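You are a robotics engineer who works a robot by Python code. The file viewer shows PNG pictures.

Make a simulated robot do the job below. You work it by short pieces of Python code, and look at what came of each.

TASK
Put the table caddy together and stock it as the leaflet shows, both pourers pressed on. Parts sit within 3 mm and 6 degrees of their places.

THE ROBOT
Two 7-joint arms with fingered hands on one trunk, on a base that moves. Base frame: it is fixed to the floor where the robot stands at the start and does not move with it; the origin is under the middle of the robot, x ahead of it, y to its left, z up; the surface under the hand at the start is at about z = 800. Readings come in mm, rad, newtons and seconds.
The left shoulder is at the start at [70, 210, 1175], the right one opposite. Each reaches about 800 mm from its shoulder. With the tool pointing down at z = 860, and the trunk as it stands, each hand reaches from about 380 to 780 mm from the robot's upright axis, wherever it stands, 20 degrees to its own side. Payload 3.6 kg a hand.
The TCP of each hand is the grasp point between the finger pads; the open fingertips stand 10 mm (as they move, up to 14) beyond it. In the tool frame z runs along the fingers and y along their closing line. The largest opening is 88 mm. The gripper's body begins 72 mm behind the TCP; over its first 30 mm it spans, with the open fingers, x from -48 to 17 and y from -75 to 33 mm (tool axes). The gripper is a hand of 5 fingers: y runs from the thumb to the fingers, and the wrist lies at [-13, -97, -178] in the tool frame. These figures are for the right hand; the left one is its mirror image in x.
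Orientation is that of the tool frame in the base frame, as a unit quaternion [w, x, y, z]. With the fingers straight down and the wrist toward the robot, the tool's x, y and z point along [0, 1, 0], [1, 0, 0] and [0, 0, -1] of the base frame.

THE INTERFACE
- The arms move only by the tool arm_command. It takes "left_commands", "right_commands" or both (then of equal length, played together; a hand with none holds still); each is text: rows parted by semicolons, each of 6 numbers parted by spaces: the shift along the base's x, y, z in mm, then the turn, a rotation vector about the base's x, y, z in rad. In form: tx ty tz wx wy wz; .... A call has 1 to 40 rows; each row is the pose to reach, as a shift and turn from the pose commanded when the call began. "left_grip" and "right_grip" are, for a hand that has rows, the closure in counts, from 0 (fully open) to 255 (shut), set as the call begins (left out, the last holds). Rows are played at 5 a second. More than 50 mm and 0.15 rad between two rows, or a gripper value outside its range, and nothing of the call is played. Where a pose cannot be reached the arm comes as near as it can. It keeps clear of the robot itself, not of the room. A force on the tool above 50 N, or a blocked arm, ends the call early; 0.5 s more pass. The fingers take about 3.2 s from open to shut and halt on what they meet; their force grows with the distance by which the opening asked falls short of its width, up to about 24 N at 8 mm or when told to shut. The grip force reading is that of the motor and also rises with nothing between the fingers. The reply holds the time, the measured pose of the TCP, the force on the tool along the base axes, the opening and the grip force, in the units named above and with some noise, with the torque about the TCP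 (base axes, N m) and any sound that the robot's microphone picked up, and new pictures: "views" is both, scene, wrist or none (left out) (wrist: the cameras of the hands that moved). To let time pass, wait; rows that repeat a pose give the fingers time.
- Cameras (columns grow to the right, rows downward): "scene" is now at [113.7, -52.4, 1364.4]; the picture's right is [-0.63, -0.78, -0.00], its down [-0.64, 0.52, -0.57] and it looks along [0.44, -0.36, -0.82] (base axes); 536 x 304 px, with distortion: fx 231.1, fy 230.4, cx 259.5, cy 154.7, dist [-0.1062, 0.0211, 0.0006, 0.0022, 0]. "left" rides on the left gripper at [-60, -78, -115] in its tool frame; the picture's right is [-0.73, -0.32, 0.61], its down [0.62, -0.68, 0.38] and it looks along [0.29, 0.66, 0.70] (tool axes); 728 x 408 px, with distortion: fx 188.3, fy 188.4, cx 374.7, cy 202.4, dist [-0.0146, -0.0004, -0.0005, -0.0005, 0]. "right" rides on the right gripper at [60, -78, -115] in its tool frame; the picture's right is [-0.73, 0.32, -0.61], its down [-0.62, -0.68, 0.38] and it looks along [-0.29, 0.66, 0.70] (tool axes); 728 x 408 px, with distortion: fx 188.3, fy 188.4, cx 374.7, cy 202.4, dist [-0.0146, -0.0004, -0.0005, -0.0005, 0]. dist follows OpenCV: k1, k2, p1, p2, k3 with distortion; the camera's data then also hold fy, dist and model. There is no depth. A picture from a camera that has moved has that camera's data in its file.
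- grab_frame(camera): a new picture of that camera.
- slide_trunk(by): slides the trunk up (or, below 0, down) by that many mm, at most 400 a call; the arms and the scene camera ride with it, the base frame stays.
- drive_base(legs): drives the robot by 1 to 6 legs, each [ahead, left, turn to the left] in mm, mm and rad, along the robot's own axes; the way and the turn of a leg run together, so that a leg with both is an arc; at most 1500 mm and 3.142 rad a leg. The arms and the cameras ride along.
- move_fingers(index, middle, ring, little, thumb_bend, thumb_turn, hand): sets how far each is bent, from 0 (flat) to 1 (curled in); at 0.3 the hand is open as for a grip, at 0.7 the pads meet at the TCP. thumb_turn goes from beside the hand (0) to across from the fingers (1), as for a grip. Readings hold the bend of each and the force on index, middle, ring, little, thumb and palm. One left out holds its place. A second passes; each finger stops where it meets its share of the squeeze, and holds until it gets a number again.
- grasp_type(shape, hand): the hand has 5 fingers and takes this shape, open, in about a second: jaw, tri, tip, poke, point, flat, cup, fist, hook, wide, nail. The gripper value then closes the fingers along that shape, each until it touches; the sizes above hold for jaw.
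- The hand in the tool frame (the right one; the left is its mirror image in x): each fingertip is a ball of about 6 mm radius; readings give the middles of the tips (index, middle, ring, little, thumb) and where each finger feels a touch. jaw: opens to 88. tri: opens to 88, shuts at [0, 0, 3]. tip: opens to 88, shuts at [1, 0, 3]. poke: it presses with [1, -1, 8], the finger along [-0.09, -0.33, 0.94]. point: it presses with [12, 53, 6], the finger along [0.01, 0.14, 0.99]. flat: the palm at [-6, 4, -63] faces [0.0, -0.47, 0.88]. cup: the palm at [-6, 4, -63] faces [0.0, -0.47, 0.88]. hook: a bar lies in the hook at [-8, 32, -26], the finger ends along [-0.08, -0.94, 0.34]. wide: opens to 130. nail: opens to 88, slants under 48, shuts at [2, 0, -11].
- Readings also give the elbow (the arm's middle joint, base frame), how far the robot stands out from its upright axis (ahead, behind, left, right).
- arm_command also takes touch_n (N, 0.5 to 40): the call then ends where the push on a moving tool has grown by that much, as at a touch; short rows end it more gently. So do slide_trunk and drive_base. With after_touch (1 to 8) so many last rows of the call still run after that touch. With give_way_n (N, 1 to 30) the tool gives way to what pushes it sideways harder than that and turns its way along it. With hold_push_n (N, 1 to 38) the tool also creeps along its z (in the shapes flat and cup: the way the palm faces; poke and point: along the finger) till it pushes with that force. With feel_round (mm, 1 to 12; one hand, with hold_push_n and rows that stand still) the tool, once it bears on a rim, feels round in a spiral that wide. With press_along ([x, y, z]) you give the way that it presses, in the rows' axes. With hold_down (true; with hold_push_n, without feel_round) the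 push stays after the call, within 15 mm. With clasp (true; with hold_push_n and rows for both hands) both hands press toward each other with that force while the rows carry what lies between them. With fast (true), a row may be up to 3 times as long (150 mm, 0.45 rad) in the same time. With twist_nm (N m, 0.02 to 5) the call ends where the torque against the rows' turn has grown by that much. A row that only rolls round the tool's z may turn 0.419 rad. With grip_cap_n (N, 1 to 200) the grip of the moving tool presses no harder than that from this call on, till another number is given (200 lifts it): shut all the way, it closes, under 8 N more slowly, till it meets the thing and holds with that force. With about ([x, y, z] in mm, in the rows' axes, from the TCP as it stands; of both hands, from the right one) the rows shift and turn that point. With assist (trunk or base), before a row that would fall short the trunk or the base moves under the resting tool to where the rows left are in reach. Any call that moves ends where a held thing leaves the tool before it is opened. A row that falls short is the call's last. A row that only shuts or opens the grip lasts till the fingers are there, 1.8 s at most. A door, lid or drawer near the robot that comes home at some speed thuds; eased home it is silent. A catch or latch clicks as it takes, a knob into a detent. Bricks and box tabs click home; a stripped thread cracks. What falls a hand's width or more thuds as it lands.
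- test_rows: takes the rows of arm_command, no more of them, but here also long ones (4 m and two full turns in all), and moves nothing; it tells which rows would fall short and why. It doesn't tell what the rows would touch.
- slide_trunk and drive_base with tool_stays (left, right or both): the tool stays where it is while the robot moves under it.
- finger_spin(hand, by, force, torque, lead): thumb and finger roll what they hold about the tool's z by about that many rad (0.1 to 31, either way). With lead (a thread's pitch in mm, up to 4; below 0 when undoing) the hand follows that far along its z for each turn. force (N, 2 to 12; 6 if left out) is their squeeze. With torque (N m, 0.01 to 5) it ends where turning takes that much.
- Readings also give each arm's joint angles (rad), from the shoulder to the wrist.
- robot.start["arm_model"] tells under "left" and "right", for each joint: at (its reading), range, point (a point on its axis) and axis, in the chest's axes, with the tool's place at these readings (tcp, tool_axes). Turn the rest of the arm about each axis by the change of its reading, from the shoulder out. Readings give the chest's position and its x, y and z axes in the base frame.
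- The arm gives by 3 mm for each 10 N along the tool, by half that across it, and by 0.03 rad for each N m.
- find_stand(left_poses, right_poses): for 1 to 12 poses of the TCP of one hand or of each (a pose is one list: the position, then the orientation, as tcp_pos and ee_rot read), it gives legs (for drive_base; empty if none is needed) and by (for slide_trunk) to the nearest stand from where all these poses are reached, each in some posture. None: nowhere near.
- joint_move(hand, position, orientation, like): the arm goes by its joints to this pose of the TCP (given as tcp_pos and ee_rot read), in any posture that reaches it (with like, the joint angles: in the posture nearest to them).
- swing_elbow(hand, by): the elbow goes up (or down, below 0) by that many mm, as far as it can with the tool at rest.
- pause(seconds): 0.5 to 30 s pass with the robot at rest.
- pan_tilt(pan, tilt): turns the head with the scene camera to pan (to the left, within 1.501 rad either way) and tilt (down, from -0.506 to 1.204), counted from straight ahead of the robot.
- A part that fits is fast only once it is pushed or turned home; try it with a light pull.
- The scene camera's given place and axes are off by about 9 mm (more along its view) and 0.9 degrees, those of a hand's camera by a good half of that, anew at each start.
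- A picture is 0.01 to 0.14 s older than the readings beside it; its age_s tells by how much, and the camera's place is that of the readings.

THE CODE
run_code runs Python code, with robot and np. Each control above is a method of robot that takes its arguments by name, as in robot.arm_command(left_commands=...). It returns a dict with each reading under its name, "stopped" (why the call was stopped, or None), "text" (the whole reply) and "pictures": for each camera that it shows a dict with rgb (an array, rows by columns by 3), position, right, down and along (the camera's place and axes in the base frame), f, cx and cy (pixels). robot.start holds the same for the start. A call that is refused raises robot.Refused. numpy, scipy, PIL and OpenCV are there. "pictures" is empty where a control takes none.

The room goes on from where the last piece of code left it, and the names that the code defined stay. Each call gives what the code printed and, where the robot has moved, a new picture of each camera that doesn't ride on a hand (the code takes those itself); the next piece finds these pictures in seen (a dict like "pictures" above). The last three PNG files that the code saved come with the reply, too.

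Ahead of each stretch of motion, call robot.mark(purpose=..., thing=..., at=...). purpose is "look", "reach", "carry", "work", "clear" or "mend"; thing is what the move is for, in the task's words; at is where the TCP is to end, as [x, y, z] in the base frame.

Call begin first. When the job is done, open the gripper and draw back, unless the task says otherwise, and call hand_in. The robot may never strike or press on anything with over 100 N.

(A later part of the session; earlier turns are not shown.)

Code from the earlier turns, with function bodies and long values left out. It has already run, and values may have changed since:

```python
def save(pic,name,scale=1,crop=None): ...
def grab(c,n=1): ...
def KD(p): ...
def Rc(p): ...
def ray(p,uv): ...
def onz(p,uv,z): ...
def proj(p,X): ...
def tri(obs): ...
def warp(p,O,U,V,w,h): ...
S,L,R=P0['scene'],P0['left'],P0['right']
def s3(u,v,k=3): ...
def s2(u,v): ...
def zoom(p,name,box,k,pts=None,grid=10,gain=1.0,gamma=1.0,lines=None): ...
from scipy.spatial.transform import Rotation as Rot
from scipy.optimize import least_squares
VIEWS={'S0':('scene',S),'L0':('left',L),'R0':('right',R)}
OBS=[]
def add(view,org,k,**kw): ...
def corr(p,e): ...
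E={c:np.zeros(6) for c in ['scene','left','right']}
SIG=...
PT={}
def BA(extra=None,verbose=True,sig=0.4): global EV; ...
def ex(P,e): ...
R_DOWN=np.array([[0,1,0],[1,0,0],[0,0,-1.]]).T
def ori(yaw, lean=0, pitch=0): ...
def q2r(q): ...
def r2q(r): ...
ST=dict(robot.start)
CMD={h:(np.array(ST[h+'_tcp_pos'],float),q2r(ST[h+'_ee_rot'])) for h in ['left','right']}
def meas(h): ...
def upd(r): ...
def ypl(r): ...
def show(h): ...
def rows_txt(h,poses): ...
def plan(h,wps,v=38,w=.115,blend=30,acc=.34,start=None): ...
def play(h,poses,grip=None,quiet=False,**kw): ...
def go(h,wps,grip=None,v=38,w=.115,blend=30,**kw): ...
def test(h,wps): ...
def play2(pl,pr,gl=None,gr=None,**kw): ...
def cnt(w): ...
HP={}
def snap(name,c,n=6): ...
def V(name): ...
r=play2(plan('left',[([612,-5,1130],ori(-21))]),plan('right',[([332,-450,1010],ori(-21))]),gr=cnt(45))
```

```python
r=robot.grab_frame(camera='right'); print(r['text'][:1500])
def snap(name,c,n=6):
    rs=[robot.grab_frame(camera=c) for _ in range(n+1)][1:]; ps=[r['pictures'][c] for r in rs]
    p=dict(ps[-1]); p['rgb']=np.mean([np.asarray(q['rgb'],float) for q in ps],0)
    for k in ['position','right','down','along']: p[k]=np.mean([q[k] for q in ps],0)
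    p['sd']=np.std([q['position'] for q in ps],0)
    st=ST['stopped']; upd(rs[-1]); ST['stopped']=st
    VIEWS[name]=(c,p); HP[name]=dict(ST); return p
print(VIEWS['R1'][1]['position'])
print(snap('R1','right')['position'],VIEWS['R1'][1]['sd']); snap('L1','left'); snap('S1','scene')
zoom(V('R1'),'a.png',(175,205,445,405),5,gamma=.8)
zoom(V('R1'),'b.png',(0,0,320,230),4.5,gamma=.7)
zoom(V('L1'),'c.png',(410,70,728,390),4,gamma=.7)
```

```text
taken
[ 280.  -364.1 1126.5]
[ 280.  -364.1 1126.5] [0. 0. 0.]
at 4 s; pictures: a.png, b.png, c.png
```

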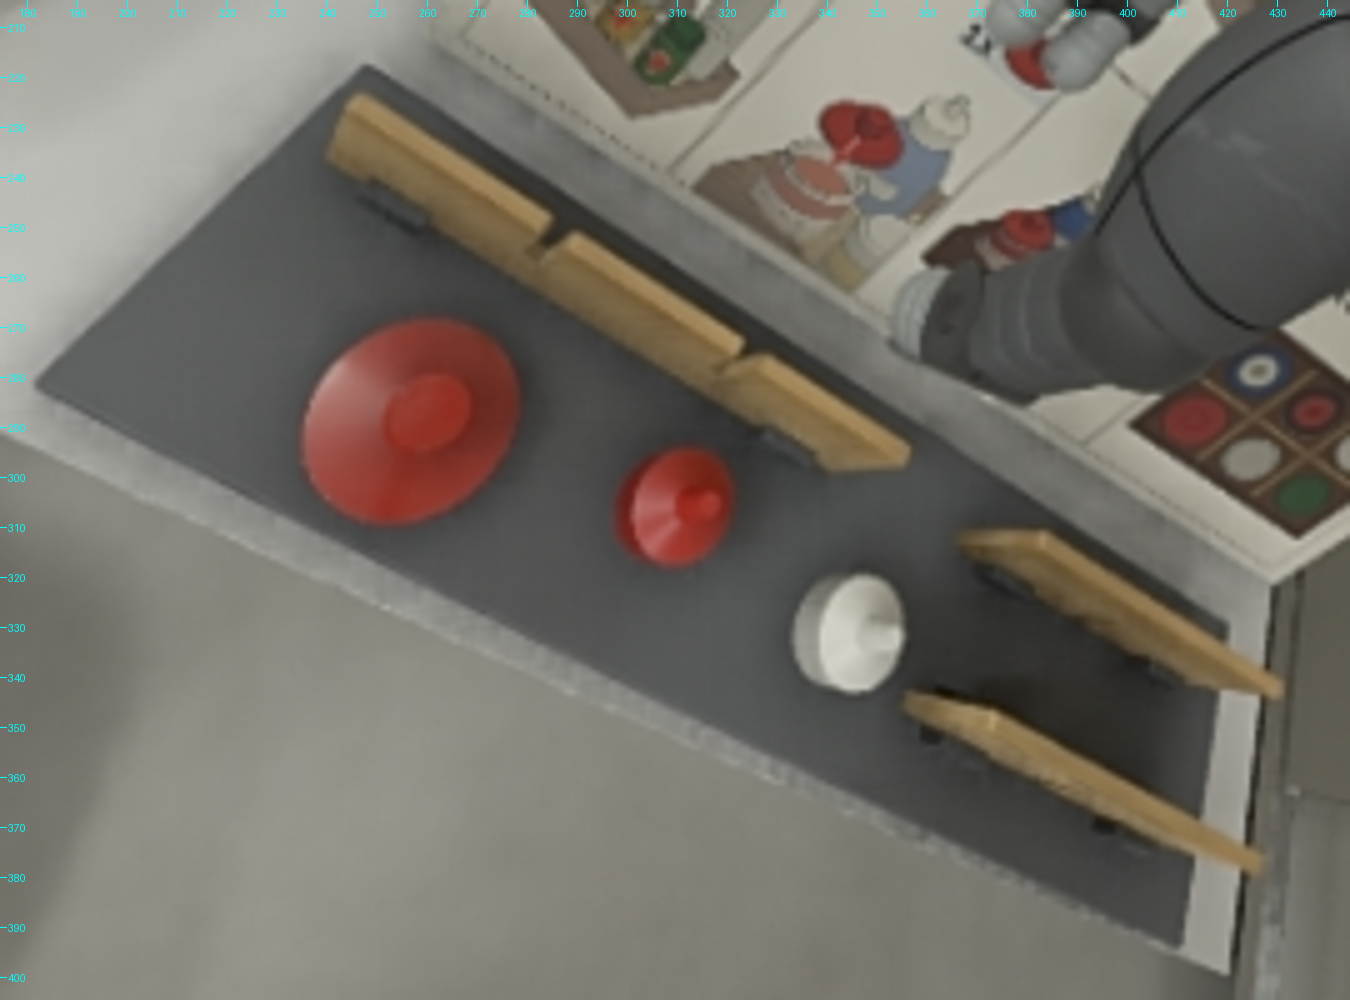

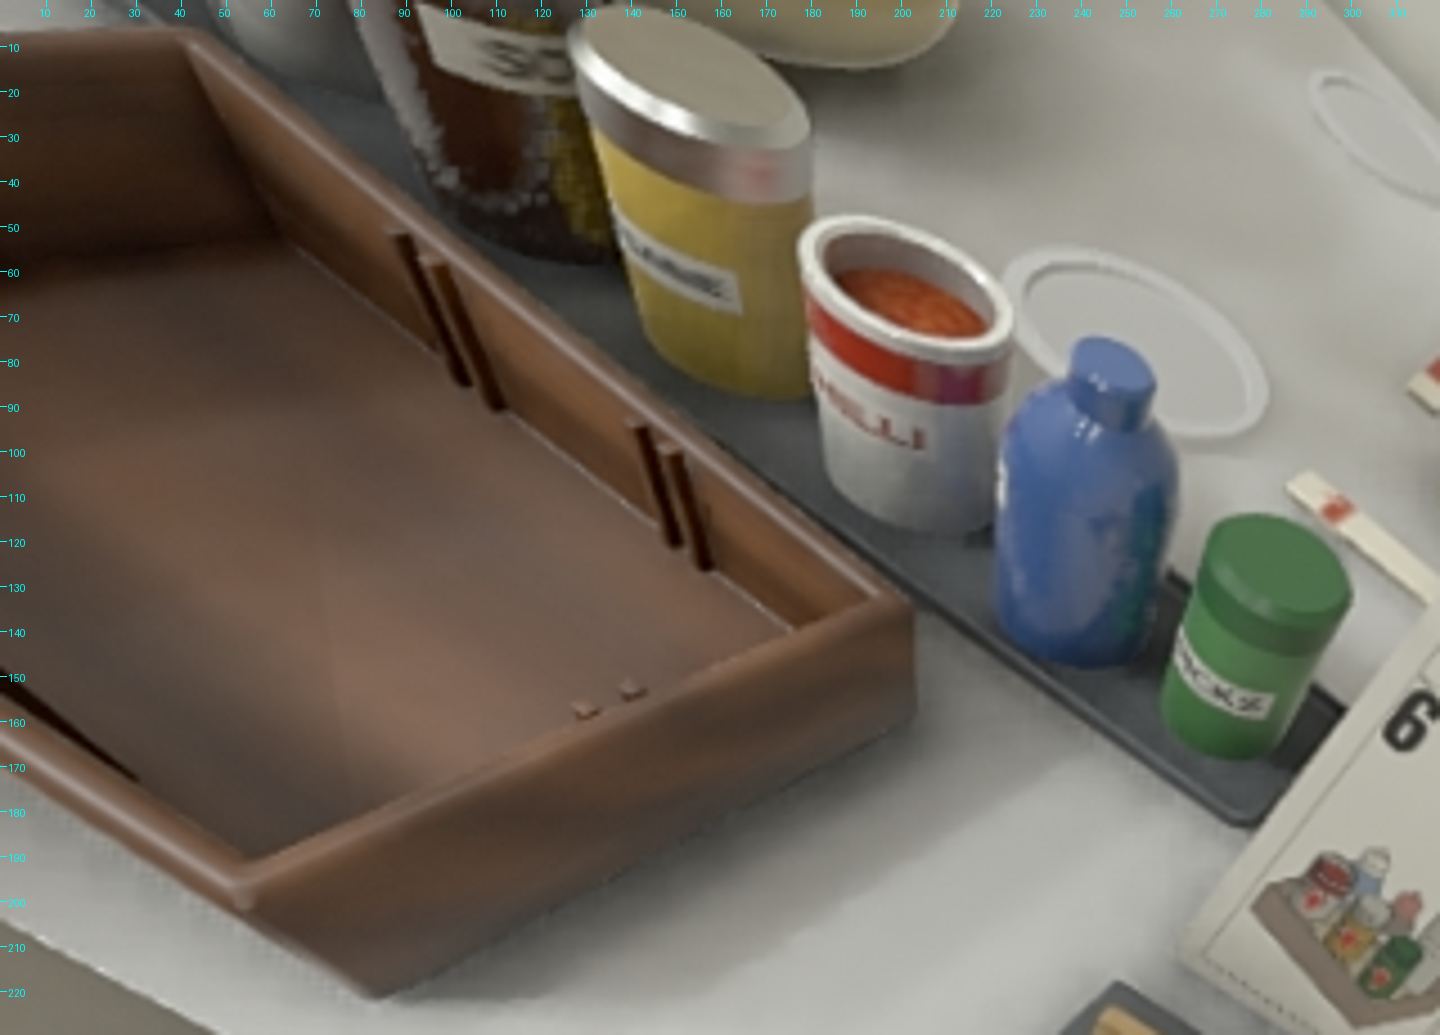

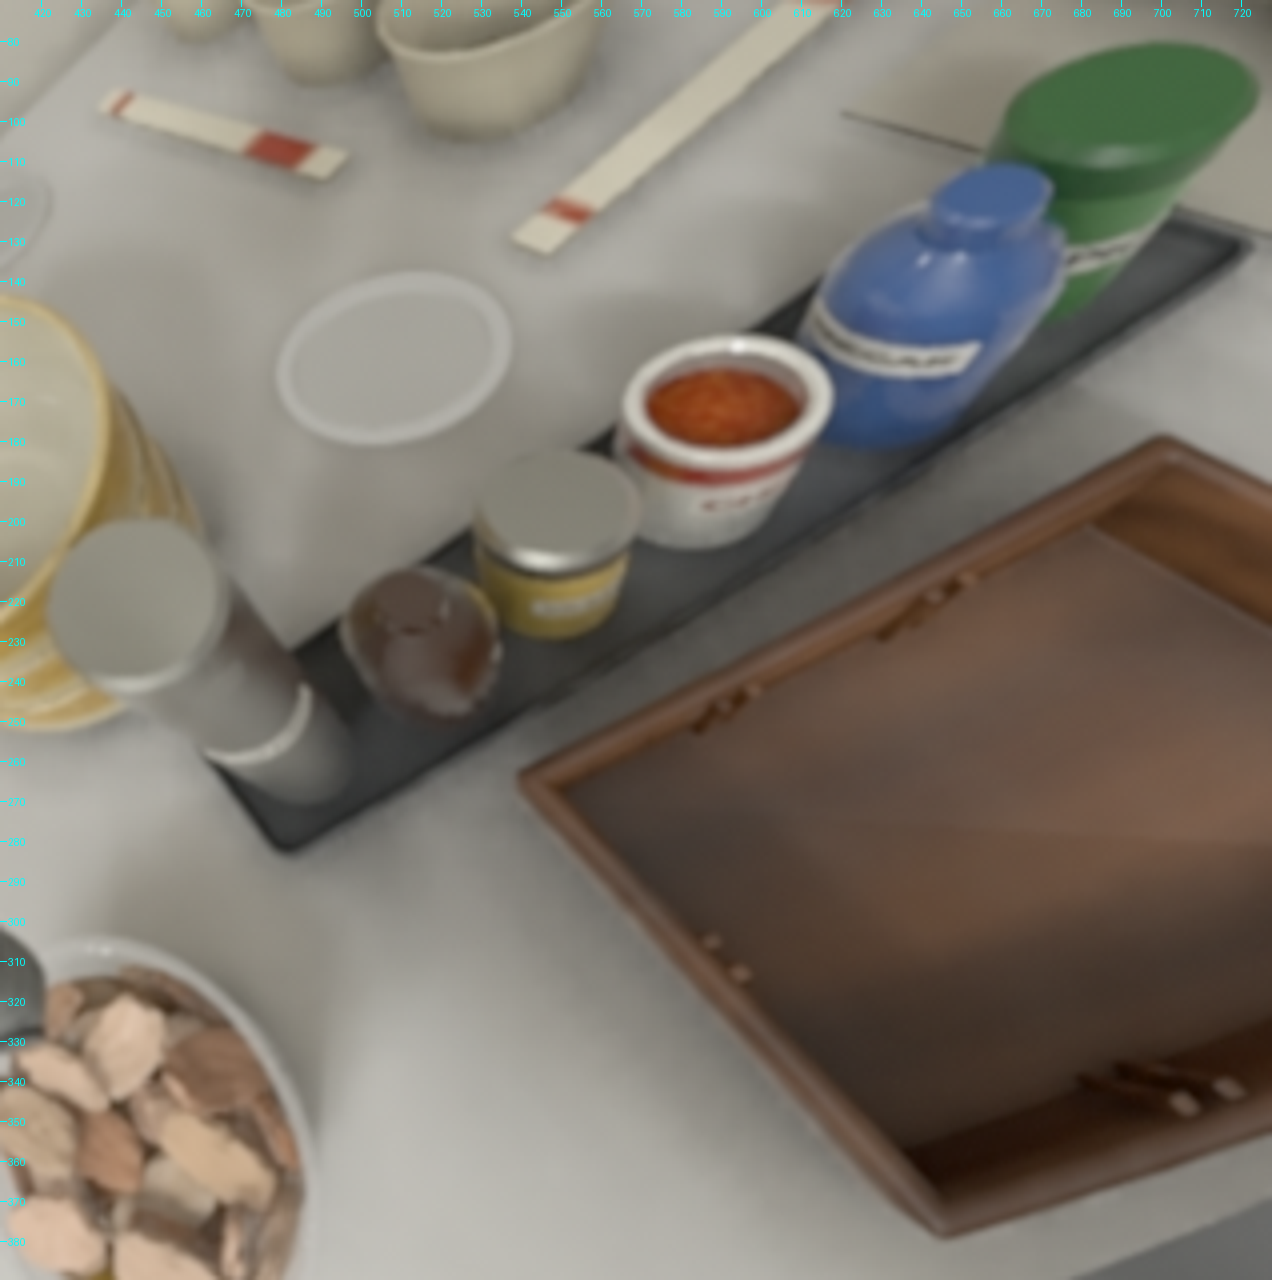

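```python
add('R1',(175,205),5,matFL=(366,63),matNL=(34,384),knob=(429,411),red=(707,503),white=(890,634),Ll=(354,98),Lr=(909,459),Ls1=(558,231),Ls2=(749,355),Al=(1043,536),Ar=(1283,692),Bl=(993,715),Br=(1263,867),matNR=(1183,948),lBR=(1272,586))
add('R1',(0,0),4.5,FL=(192,28),FR=(914,601),NR=(243,908),NRb=(376,999),yellow=(692,77),chilli=(906,287),blue=(1113,367),green=(1277,567),dot=(1336,511),ribRn=(586,709),ribRf=(632,688),rf1=(399,226),rf2=(430,258),rf3=(638,420),rf4=(671,447),plid=(1135,343))
add('L1',(410,70),4,FL=(515,776),FR=(1165,433),NL=(944,1240),tube=(138,602),brown=(408,598),yellow=(558,508),chilli=(728,401),blue=(991,197),green=(1125,104),dot=(569,212),plid=(394,358),ribLf=(711,941),ribLn=(740,973),rn1=(1186,1103),rn2=(1228,1088),rf1=(727,707),rf2=(753,692),rf3=(935,597),rf4=(968,579))
add('L0',(410,110),5,ribRf=(987,683),ribRn=(1005,715),rf3=(617,556),rf4=(655,549))
add('S0',(265,105),10,matNR=(1380,356))
OBS[:]=[o for o in OBS if not(o[0]=='S0' and o[1]=='tube')]
def ex(P,e):
    z=[P[n][2] for n in ['FL','FR','NL','NR']]; r=list((np.array(z)-np.mean(z))/.4)
    z=[P[n][2] for n in ['Ll','Lr','Ls1','Ls2','Al','Ar','Bl','Br']]; r+=list((np.array(z)-np.mean(z))/.5)
    z=[P[n][2] for n in ['rn1','rn2','rn3','rn4','ribLf','ribLn','ribRf','ribRn','rf1','rf2','rf3','rf4']]; r+=list((np.array(z)-np.mean(z))/.4)
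    z=[P[n][2] for n in ['matFL','matNL','matNR','dot']]+[P['NRb'][2]+2]; r+=list((np.array(z)-np.mean(z))/1.)
    r.append((np.mean(z)-802)/6)
    return r
SIG['left'][2]=6;SIG['right'][2]=6;SIG['scene'][2]=11
BA(ex)
for a,b in [('FL','FR'),('NL','NR'),('NL','FL'),('NR','FR'),('Ll','Lr'),('Al','Ar'),('Bl','Br'),('lTL','lTR'),('Ls1','Ls2')]:
    d=PT[b]-PT[a]; print(a,b,np.linalg.norm(d).round(1),np.degrees(np.arctan2(d[1],d[0])).round(1))
def ball(p,X,r):
    d=X-p['position']; d/=np.linalg.norm(d); a=np.cross(d,[0.1,0.2,1]); a/=np.linalg.norm(a); b=np.cross(d,a)
    t=np.linspace(0,2*np.pi,40)[:,None]
    return proj(p,X+r*(np.cos(t)*a+np.sin(t)*b))
def tips(st,h): return np.array(st[h+'_tcp_pos'])+q2r(st[h+'_ee_rot']).apply(np.array(st[h+'_fingertips']))
zoom(V('R1'),'a.png',(335,170,435,295),8,lines=[ball(V('R1'),X,6) for X in tips(HP['R1'],'right')[[0,1,4]]],gamma=.7)
zoom(V('L1'),'b.png',(310,170,440,345),6,lines=[ball(V('L1'),X,6) for X in tips(HP['L1'],'left')],gamma=.6)
zoom(V('S1'),'c.png',(305,50,365,115),14,lines=[ball(V('S1'),X,6) for X in tips(HP['S1'],'right')[[0,1,4]]],gamma=.7)
```

```text
scene [ 3.44 -2.65 -6.66] [-0.58  0.15 -0.11]
left [-0.3  -1.56 16.32] [-0.15  0.11 -0.02]
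right [-2.05 -0.15 -4.35] [ 0.33 -0.22  0.08]
Al [ 284. -581.  857.] [2.1 2.  3.1] {'S0': 0.4, 'R0': 0.4, 'R1': 0.3}
Ar [ 240.2 -693.4  857.1] [2.3 2.3 3.1] {'S0': 0.3, 'R0': 0.3, 'R1': 0.3}
Bl [ 238.  -563.8  857. ] [2.1 2.  3.1] {'S0': 0.4, 'R0': 0.5, 'R1': 0.3}
Br [ 193.5 -676.6  857. ] [2.3 2.3 3.1] {'S0': 0.2, 'R0': 0.1, 'R1': 0.0}
FL [550.6 -85.  855.9] [2.  2.  2.9] {'S0': 0.1, 'R0': 0.6, 'L0': 0.7, 'R1': 0.5, 'L1': 0.6}
FR [ 472.9 -269.7  856.1] [1.8 1.6 2.9] {'S0': 0.9, 'R0': 0.2, 'L0': 0.0, 'R1': 0.5, 'L1': 0.1}
Ll [ 369.  -356.7  856.8] [1.9 1.6 3. ] {'S0': 0.6, 'R0': 0.3, 'R1': 0.0}
Lr [ 302.7 -528.5  857. ] [2.  1.8 3.1] {'S0': 0.2, 'R0': 0.5, 'R1': 0.3}
Ls1 [ 347.6 -412.6  856.9] [1.9 1.6 3. ] {'S0': 0.2, 'R0': 0.2, 'R1': 0.1}
Ls2 [ 324.3 -472.5  856.9] [2.  1.7 3.1] {'S0': 0.3, 'R0': 0.3, 'R1': 0.4}
NL [424.2 -32.5 856.1] [2.1 2.1 3. ] {'S0': 0.4, 'R0': 0.3, 'L0': 0.4, 'L1': 0.2}
NR [ 346.4 -216.7  856.3] [1.9 1.7 2.9] {'S0': 0.9, 'R0': 0.6, 'L0': 0.1, 'R1': 0.4}
NRb [ 346.2 -216.3  801.6] [1.9 1.8 3.1] {'S0': 0.2, 'R0': 0.2, 'R1': 0.1}
blue [ 533.5 -293.2  919.4] [1.8 1.6 2.9] {'S0': 0.2, 'R0': 0.3, 'L0': 0.1, 'R1': 0.1, 'L1': 0.0}
brown [ 598.2 -113.2  921. ] [2.  1.9 3. ] {'S0': 0.1, 'R0': 0.2, 'L0': 0.5, 'L1': 0.2}
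chilli [ 560.3 -231.8  885.1] [1.8 1.7 3. ] {'S0': 0.3, 'R0': 0.2, 'L0': 0.4, 'R1': 0.4, 'L1': 0.3}
dot [ 664.9 -360.6  804.7] [2.1 1.8 3.1] {'S0': 0.5, 'L0': 0.4, 'R0': 0.4, 'R1': 0.3, 'L1': 0.4}
green [ 519.4 -352.2  892.8] [1.8 1.6 3. ] {'S0': 0.4, 'R0': 1.1, 'L0': 1.4, 'R1': 0.9, 'L1': 0.7}
knob [ 303.  -399.1  834.1] [1.9 1.7 3.7] {'S0': 0.2, 'R0': 0.4, 'R1': 0.3}
lBR [ 272.9 -769.2  795.9] [2.5 4.3 4.8] {'R0': 0.7, 'S0': 0.3, 'R1': 0.8}
lTL [ 553.2 -418.4 1063.1] [2.6 1.7 3.2] {'R0': 0.1, 'S0': 0.1}
lTR [ 416.1 -815.9 1060. ] [ 5.8 12.3  7.2] {'R0': 0.3, 'S0': 0.5}
matFL [ 398.2 -355.2  803.5] [1.9 1.6 3. ] {'S0': 0.4, 'R0': 0.4, 'L0': 0.7, 'R1': 0.2}
matNL [ 301.  -318.7  803.5] [2.  1.7 3.1] {'S0': 0.2, 'R0': 0.5, 'R1': 0.3}
matNR [ 159.7 -692.5  804. ] [2.5 3.  3.1] {'R1': 0.1, 'S0': 0.2}
plid [ 694.4 -259.2  807.9] [2.2 1.9 3.2] {'S0': 0.2, 'R0': 0.3, 'L0': 0.5, 'R1': 0.7, 'L1': 0.2}
red [ 286.9 -473.1  842.8] [2.  1.9 3.8] {'S0': 0.3, 'R0': 0.4, 'R1': 0.2}
rf1 [ 517.5 -141.   856.5] [1.9 1.9 3. ] {'R1': 1.2, 'L1': 1.0}
rf2 [ 514.  -148.8  856.1] [1.9 1.9 2.9] {'R1': 0.3, 'L1': 0.4}
rf3 [ 493.2 -199.4  856.1] [1.9 1.7 2.9] {'R1': 0.5, 'L1': 0.6, 'L0': 0.8}
rf4 [ 489.4 -208.1  856.1] [1.8 1.7 2.9] {'R1': 0.3, 'L1': 0.3, 'L0': 0.3}
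ribLf [488.8 -69.  856.1] [2. 2. 3.] {'S0': 0.7, 'R0': 0.3, 'L0': 0.3, 'L1': 0.1}
ribLn [480.3 -65.1 856.3] [2. 2. 3.] {'S0': 0.3, 'R0': 0.2, 'L0': 0.2, 'L1': 0.1}
ribRf [ 417.4 -236.7  856. ] [1.8 1.7 2.9] {'R1': 0.2, 'L0': 0.2}
ribRn [ 409.  -233.   855.8] [1.9 1.7 3. ] {'R1': 0.8, 'L0': 0.4}
rn1 [408.  -94.4 856.2] [2.  2.  2.9] {'R0': 0.2, 'L0': 0.3, 'L1': 0.3}
rn2 [ 404.5 -102.6  856.2] [2.  1.9 2.9] {'R0': 0.4, 'L0': 0.2, 'L1': 0.4}
rn3 [ 383.1 -152.8  856.1] [2.  1.8 3. ] {'R0': 0.1, 'L0': 0.1}
rn4 [ 379.3 -161.5  856.1] [1.9 1.8 3. ] {'R0': 0.1, 'L0': 0.2}
tube [ 623.2  -52.9 1037.9] [2.2 2.1 3.3] {'L0': 0.2, 'L1': 0.2}
white [ 256.3 -538.8  836.6] [2.1 2.2 3.8] {'S0': 0.4, 'R0': 0.3, 'R1': 0.4}
yellow [ 582.2 -172.3  894.5] [1.9 1.8 2.9] {'S0': 0.3, 'R0': 0.1, 'L0': 0.3, 'R1': 0.2, 'L1': 0.2}
FL FR 200.4 -112.8
NL NR 199.9 -112.9
NL FL 136.8 -22.6
NR FR 137.1 -22.7
Ll Lr 184.1 -111.1
Al Ar 120.6 -111.3
Bl Br 121.2 -111.5
lTL lTR 420.6 -109.0
Ls1 Ls2 64.2 -111.2
at 4 s; pictures: a.png, b.png, c.png
```

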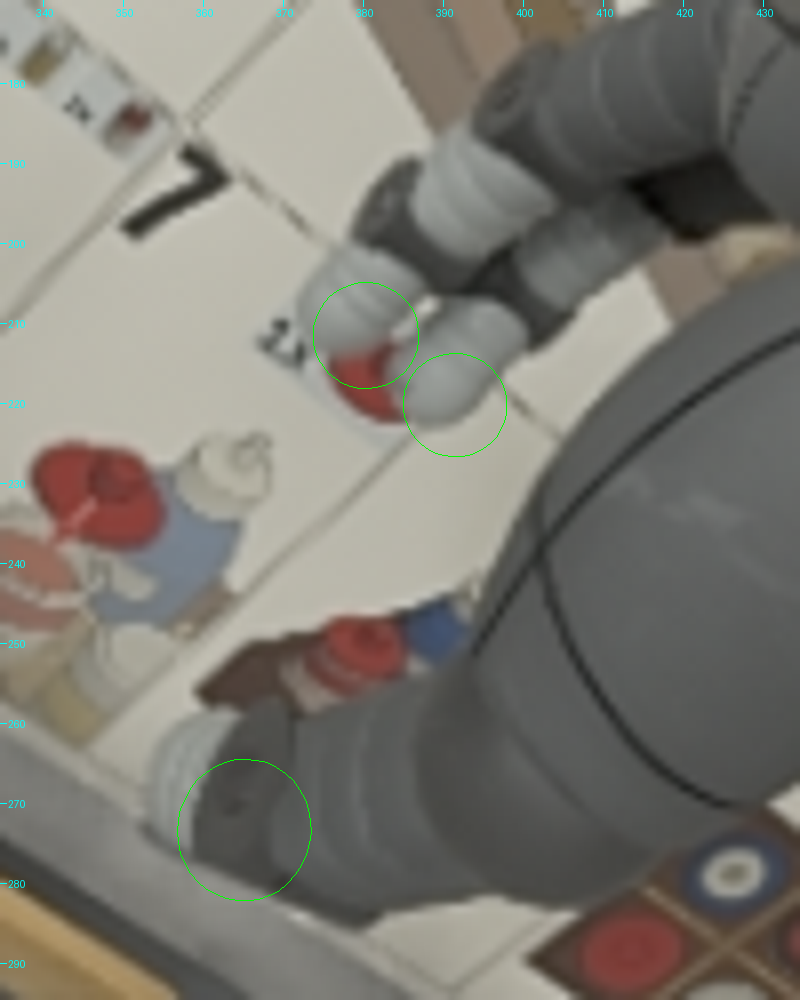

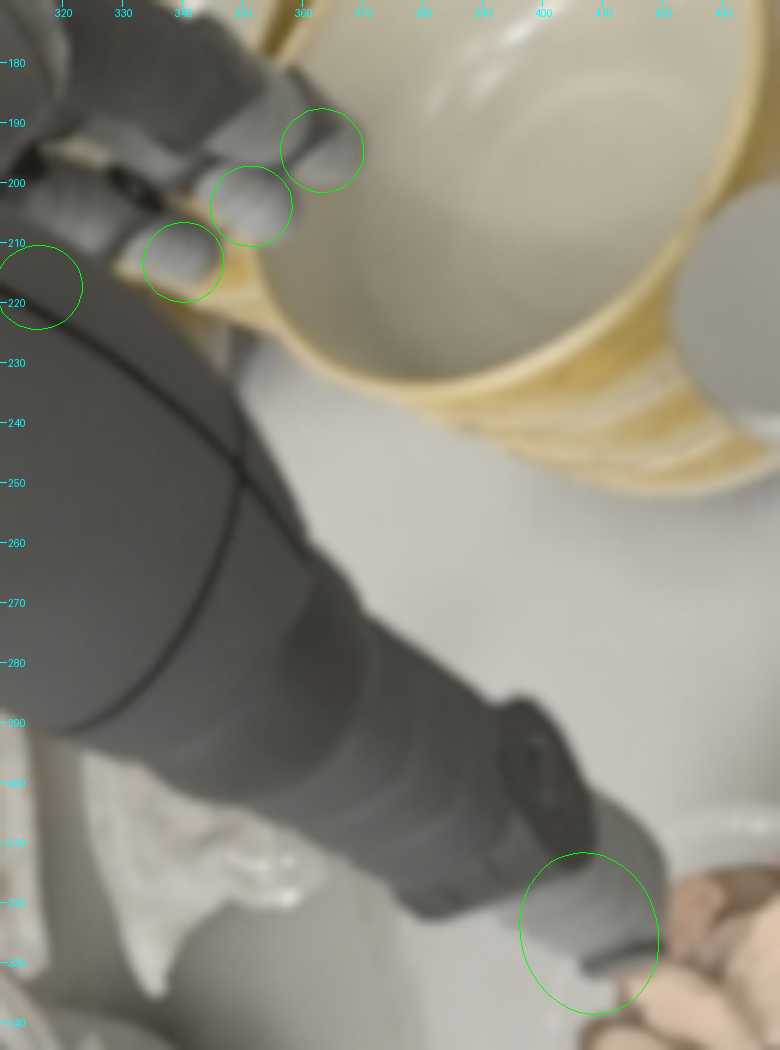

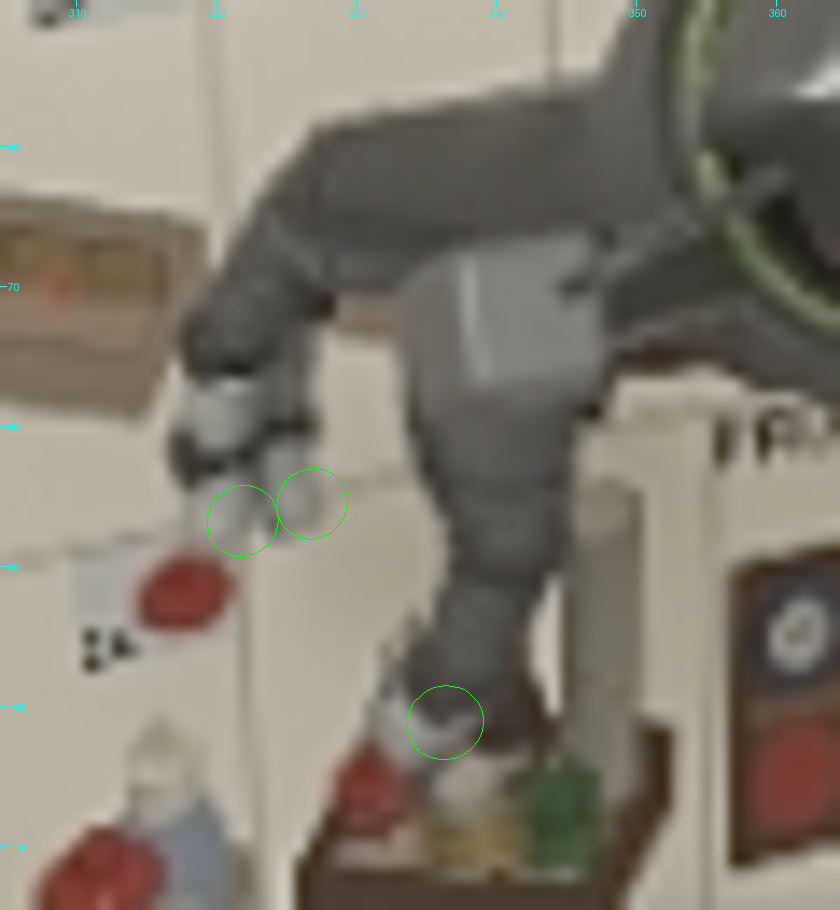

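```python
KN=[]
def addk(view,h,org,k,sig,d):
    T=tips(HP[view],h)
    for i,(x,y) in d.items(): KN.append((view,T[i],np.array(((x+.5)/k-.5+org[0],(y+.5)/k-.5+org[1])),sig*(2 if i==4 else 1)))
addk('R1','right',(335,170),8,.8,{0:(350,305),1:(435,376),4:(214,790)})
addk('L1','left',(310,170),6,1.,{0:(322,150),1:(254,208),2:(183,254),4:(597,900)})
addk('S1','right',(305,50),14,.5,{0:(222,510),1:(288,505),4:(410,720)})
def ex2(P,e):
    return np.r_[ex(P,e),np.concatenate([(proj(corr(VIEWS[v][1],e[VIEWS[v][0]]),X)-uv)/s for v,X,uv,s in KN])]
BA(ex2,verbose=False)
for c in E: print(c,E[c][:3],np.degrees(E[c][3:]))
for n in ['Ll','Lr','Ls1','Ls2','FL','NR','NRb']: print(n,PT[n])
Lc=np.mean([PT[n] for n in ['Ll','Lr','Ls1','Ls2']],0); print(Lc)
def play(h,poses,grip=None,quiet=False,**kw):
    a={h+'_commands':rows_txt(h,poses)}
    if grip is not None: a[h+'_grip']=int(round(grip))
    r=upd(robot.arm_command(**a,**kw))
    for g in CMD: CMD[g]=meas(g)
    if not quiet:
        show(h)
        for ln in r['text'].split('\n'):
            if not ln.startswith(('left_','right_','time','trunk travel','robot x','stands','chest','head','left joints','right joints')): print('   >>',ln)
    return r
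for g in CMD: CMD[g]=meas(g)
go('right',[([Lc[0],Lc[1],Lc[2]+28],ori(-21.1))],grip=cnt(30))
save(snap('R2','right'),'r.png',2)
zoom(V('R2'),'a.png',(200,130,560,400),4,gamma=.8)
```

```text
scene [  6.48  -2.04 -10.4 ] [-0.66  0.13 -0.06]
left [-0.59 -1.7  13.35] [-0.18  0.16  0.07]
right [ 0.08  2.82 -6.49] [ 0.29 -0.33  0.16]
Ll [ 365.91 -357.97  857.16]
Lr [ 299.24 -530.22  857.32]
Ls1 [ 344.33 -414.11  857.23]
Ls2 [ 320.94 -474.14  857.24]
FL [548.43 -85.2  856.49]
NR [ 343.31 -217.37  856.87]
NRb [ 343.01 -216.86  801.87]
[ 332.6  -444.11  857.24]
right t 5.4 pos [ 332.6 -443.2  884. ] yaw/lean/pitch [-21.35   0.19  -0.13] F [-0.6, 0.4, 0.5] T [0.02, 0.0, -0.01] w 31.0 ff [0.1, 0.0, 0.1, 0.1, 0.0, 0.0] elbow [4.5, -509.5, 1212.5] stopped None
at 5 s; pictures: scene, r.png, a.png
```

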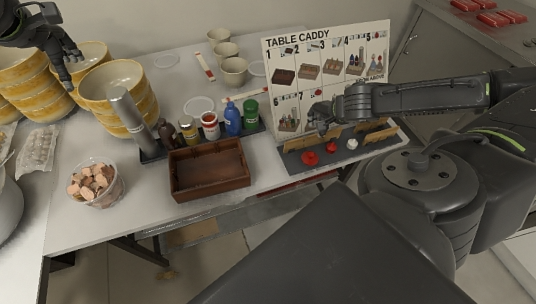

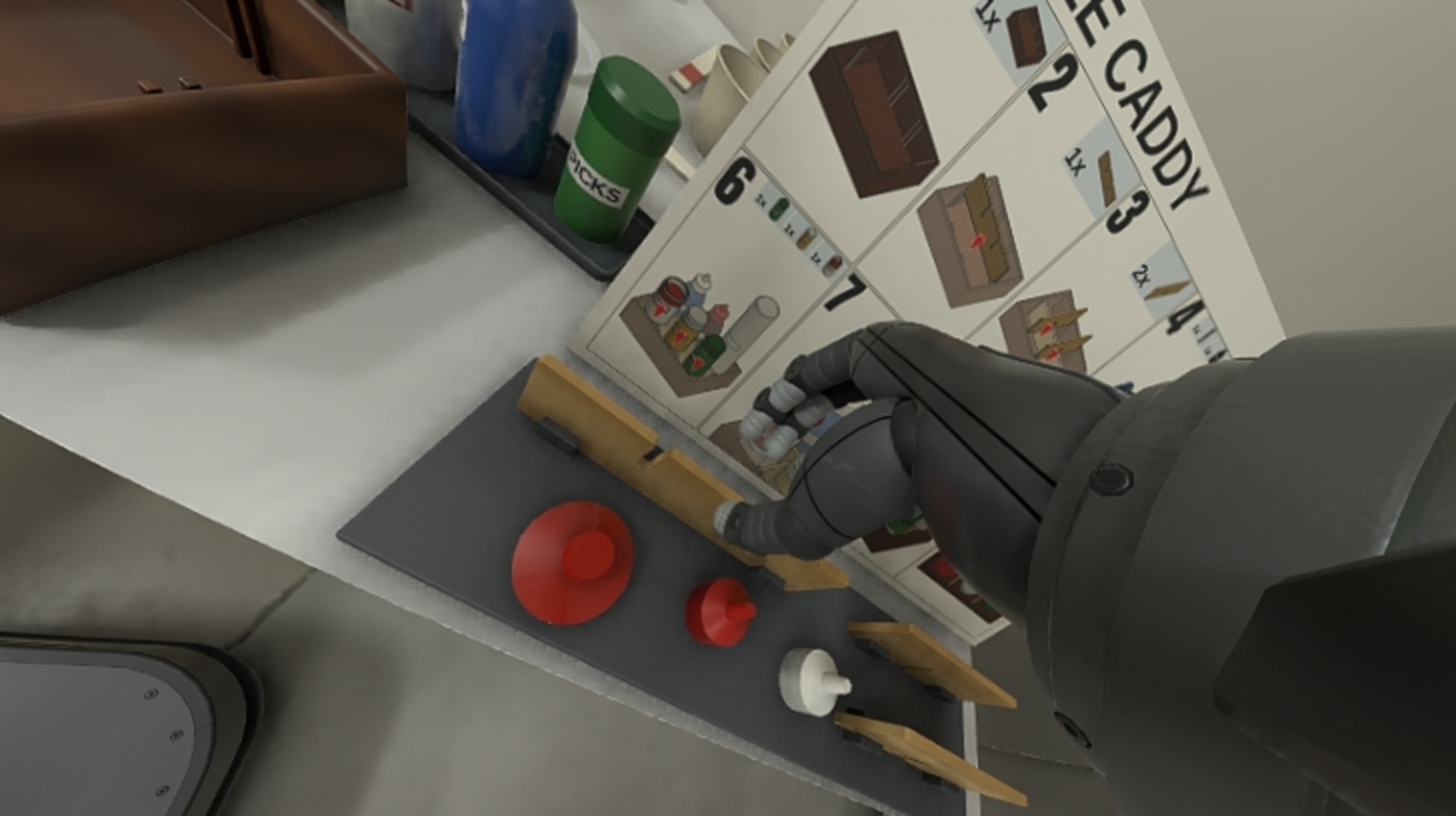

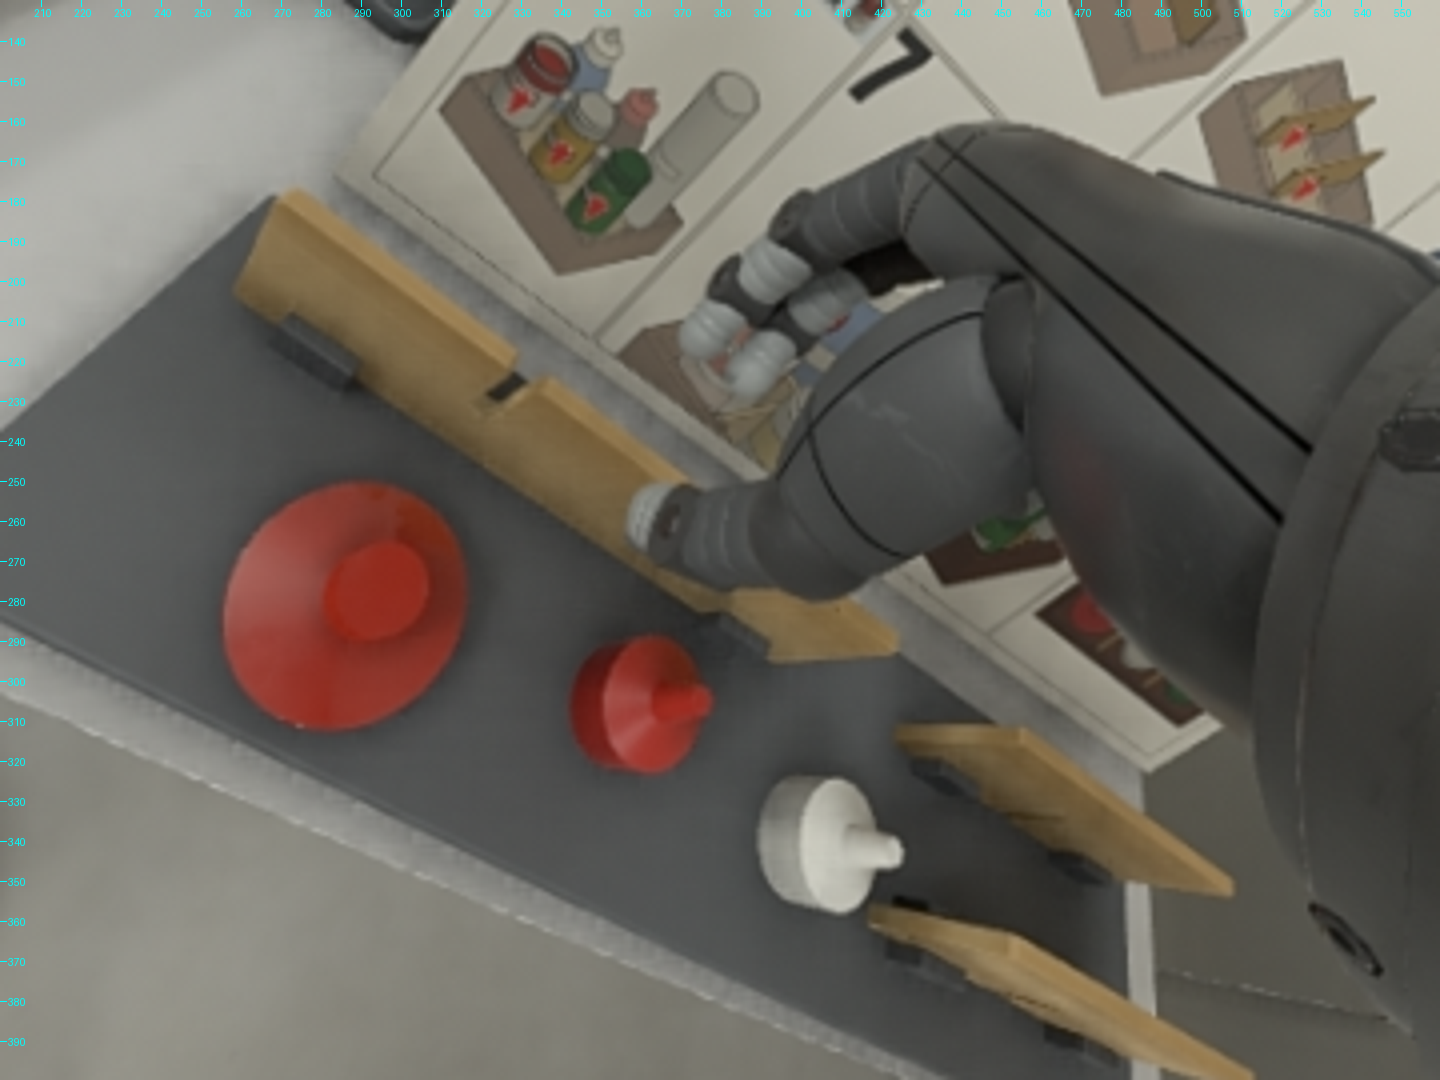

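```python
add('R2',(200,130),4,knob=(384,588),red=(701,701),white=(895,853),Ll=(287,193),Lr=(899,646),Ls1=(527,373),Al=(1022,734),Ar=(1233,888),Bl=(1012,942),Br=(1254,1080),lBR=(1151,771))
add('R2',(0,0),2,matNL=(335,537),ribRn=(148,85),ribRf=(189,81),FR=(407,83),green=(640,87))
addk('R2','right',(200,130),4,.8,{0:(706,333),1:(751,373),4:(659,516)})
BA(ex2,verbose=False)
for c in E: print(c,E[c][:3],np.degrees(E[c][3:]))
for n in ['Ll','Lr','Ls1','Ls2','Al','Ar','Bl','Br','FL','NR','NRb','red','white','knob','matNL']: print(n,PT[n])
def seg(a,b,n=12): return np.linspace(a,b,n)
def boxl(c,yaw,sa,sb,z0,z1,rot=None):
    a=np.array([np.cos(np.radians(yaw)),np.sin(np.radians(yaw)),0]); b=np.array([-a[1],a[0],0]); c=np.array([c[0],c[1],0.])
    q=[c+i*sa/2*a+j*sb/2*b for i,j in [(1,1),(1,-1),(-1,-1),(-1,1)]]; out=[]
    for i in range(4):
        for z in (z0,z1): out.append(seg(q[i]+[0,0,z],q[(i+1)%4]+[0,0,z]))
        out.append(seg(q[i]+[0,0,z0],q[i]+[0,0,z1]))
    return out
def hd(a,b): d=PT[b]-PT[a]; return np.degrees(np.arctan2(d[1],d[0]))+90,np.linalg.norm(d)
Lc=np.mean([PT[n] for n in ['Ll','Lr','Ls1','Ls2']],0); print(Lc,hd('Ll','Lr'),hd('Al','Ar'),hd('Bl','Br'))
ls=boxl(Lc,hd('Ll','Lr')[0],5,185,Lc[2]-50,Lc[2])+boxl((PT['Al']+PT['Ar'])/2,-21.2,5,121,Lc[2]-50,Lc[2])+boxl((PT['Bl']+PT['Br'])/2,-21.2,5,121,Lc[2]-50,Lc[2])
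zoom(V('R2'),'a.png',(240,160,530,408),5,gamma=.8,lines=[proj(V('R2'),l) for l in ls])
```

```text
scene [  5.13  -0.55 -10.31] [-0.53  0.26 -0.06]
left [-0.65 -1.3  13.69] [-0.08  0.2   0.05]
right [-0.74  2.24 -7.2 ] [ 0.22 -0.2   0.12]
Ll [ 366.19 -358.38  855.8 ]
Lr [ 299.26 -531.45  856.11]
Ls1 [ 344.44 -414.53  855.83]
Ls2 [ 321.18 -474.9   855.93]
Al [ 280.15 -584.21  855.95]
Ar [ 236.2  -697.57  856.12]
Bl [ 233.84 -566.67  855.86]
Br [ 189.47 -680.98  855.87]
FL [548.77 -85.49 855.72]
NR [ 343.43 -217.45  856.26]
NRb [ 343.14 -217.22  801.65]
red [ 283.4  -474.95  843.38]
white [ 252.31 -537.9   843.84]
knob [ 299.73 -400.66  834.31]
matNL [ 297.59 -319.85  803.71]
[ 332.77 -444.82  855.92] (np.float64(-21.143801353329977), np.float64(185.57001411410369)) (np.float64(-21.19447580664942), np.float64(121.5778593574176)) (np.float64(-21.21333026808456), np.float64(122.61201499063536))
at 5 s; pictures: a.png
```

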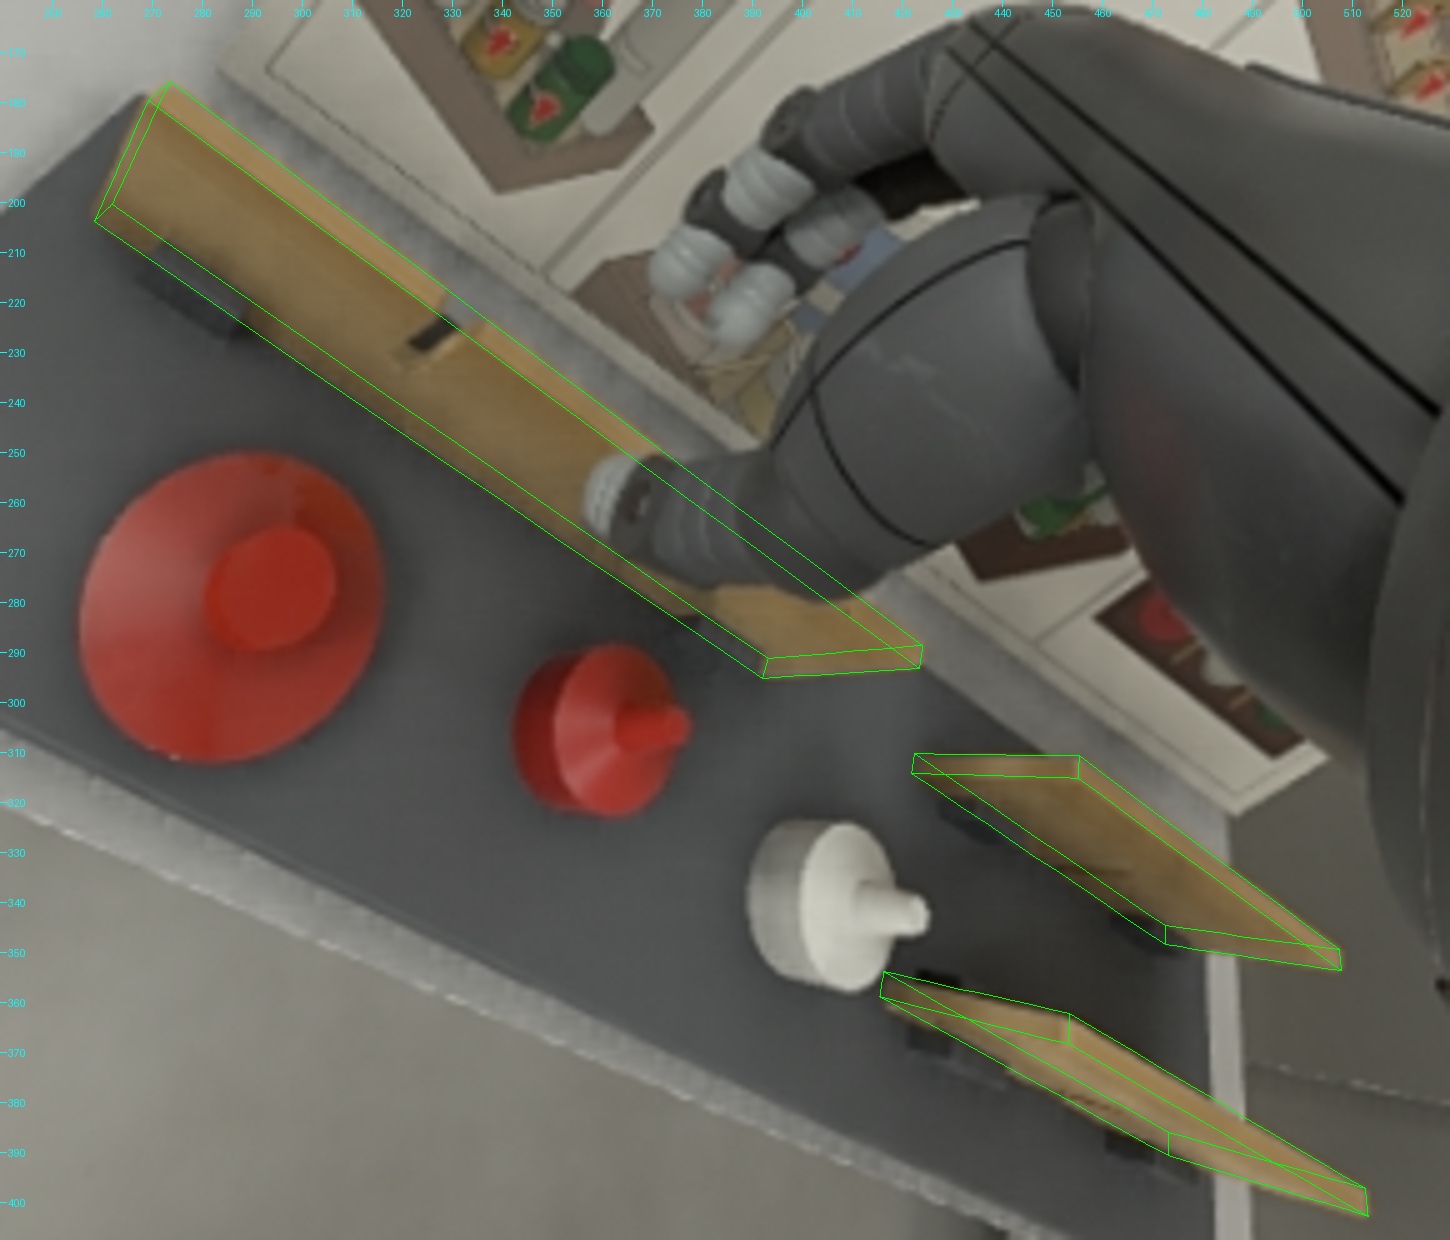

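```python
def hold(h,n,grip=None,**kw): return play(h,[CMD[h]]*n,grip,**kw)
go('right',[([Lc[0],Lc[1],841],ori(-21.15))],v=20)
r=hold('right',4,255)
print(r['text'])
save(snap('R3','right'),'r.png',2)
zoom(V('R3'),'a.png',(220,110,530,340),5,gamma=.8,lines=[proj(V('R3'),l) for l in ls])
```

```text
right t 6.9 pos [ 333.2 -445.5  840.9] yaw/lean/pitch [-21.35   0.19  -0.13] F [-0.1, -0.7, -0.5] T [0.01, 0.02, 0.0] w 31.0 ff [0.0, 0.0, 0.0, 0.1, 0.0, 0.1] elbow [20.5, -517.0, 1195.3] stopped None
right t 9.2 pos [ 333.4 -445.5  840.8] yaw/lean/pitch [-21.35   0.19  -0.13] F [1.4, 0.0, 0.1] T [0.01, -0.07, 0.04] w 0.3 ff [11.3, 11.5, 0.0, 0.1, 22.0, 0.0] elbow [20.5, -517.0, 1195.3] stopped None
time: 9.2
left_tcp_pos: [609.4, -5.5, 1129.1]
left_ee_rot: [0.001, 0.824, 0.567, 0.002]
left_wrist_force: [0.0, -0.1, 0.6]
left_mean force: [-0.08, 0.18, -0.12]
left_torque: [0.03, 0.02, 0.01]
left_grip_width: 87.6
left_finger_force: 0.1
left_shape: jaw
left_bend: [0.3, 0.3, 0.3, 0.3, 0.3, 0.97]
left_finger forces: [0.1, 0.0, 0.0, 0.0, 0.1, 0.1]
left_fingertips: [[-5.5, 48.9, 2.2], [8.9, 50.3, 2.3], [22.5, 49.5, 0.8], [35.8, 48.0, -15.7], [0.2, -50.6, 0.3]]
left_joint angles: [2.03, 0.304, -1.833, 1.377, 1.585, -1.049, 0.768]
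left_elbow: [340.0, 279.1, 1303.2]
right_tcp_pos: [333.4, -445.5, 840.8]
right_ee_rot: [0.0, 0.826, 0.564, -0.002]
right_wrist_force: [1.4, 0.0, 0.1]
right_mean force: [0.38, -0.17, 0.01]
right_torque: [0.01, -0.07, 0.04]
right_grip_width: 0.3
right_finger_force: 24.0
right_shape: tri
right_bend: [0.7, 0.71, 0.99, 1.0, 0.67, 1.0]
right_finger forces: [11.3, 11.5, 0.0, 0.1, 22.0, 0.0]
right_fingertips: [[6.3, 3.1, 3.6], [-8.7, 3.3, 2.7], [-21.2, -6.1, -50.8], [-30.5, -7.1, -55.8], [-0.2, -8.1, 1.7]]
right_touch: [[5.8, 0.7, 3.2], [-8.5, 0.3, 3.0], -, -, [0.2, -5.1, 2.0]]
right_joint angles: [1.047, 1.833, -1.758, 2.257, 0.368, -0.703, 1.478]
right_elbow: [20.5, -517.0, 1195.3]
right joints allow a turn about the tool's z of: [0.698, -0.524]
trunk travel left (down, up): [-711.0, 229.0]
robot x, y, heading: [-0.7, -1.1, 0.001]
stands out: [676.0, 267.0, 346.0, 580.0]
chest position: [1.8, -0.3, 1175.9]
chest axes: [[1.0, 0.0, -0.0023], [0.0, 1.0, 0.0015], [0.0023, -0.0015, 1.0]]
head pan, tilt: [-0.684, 0.963]
at 9 s; pictures: scene, r.png, a.png
```

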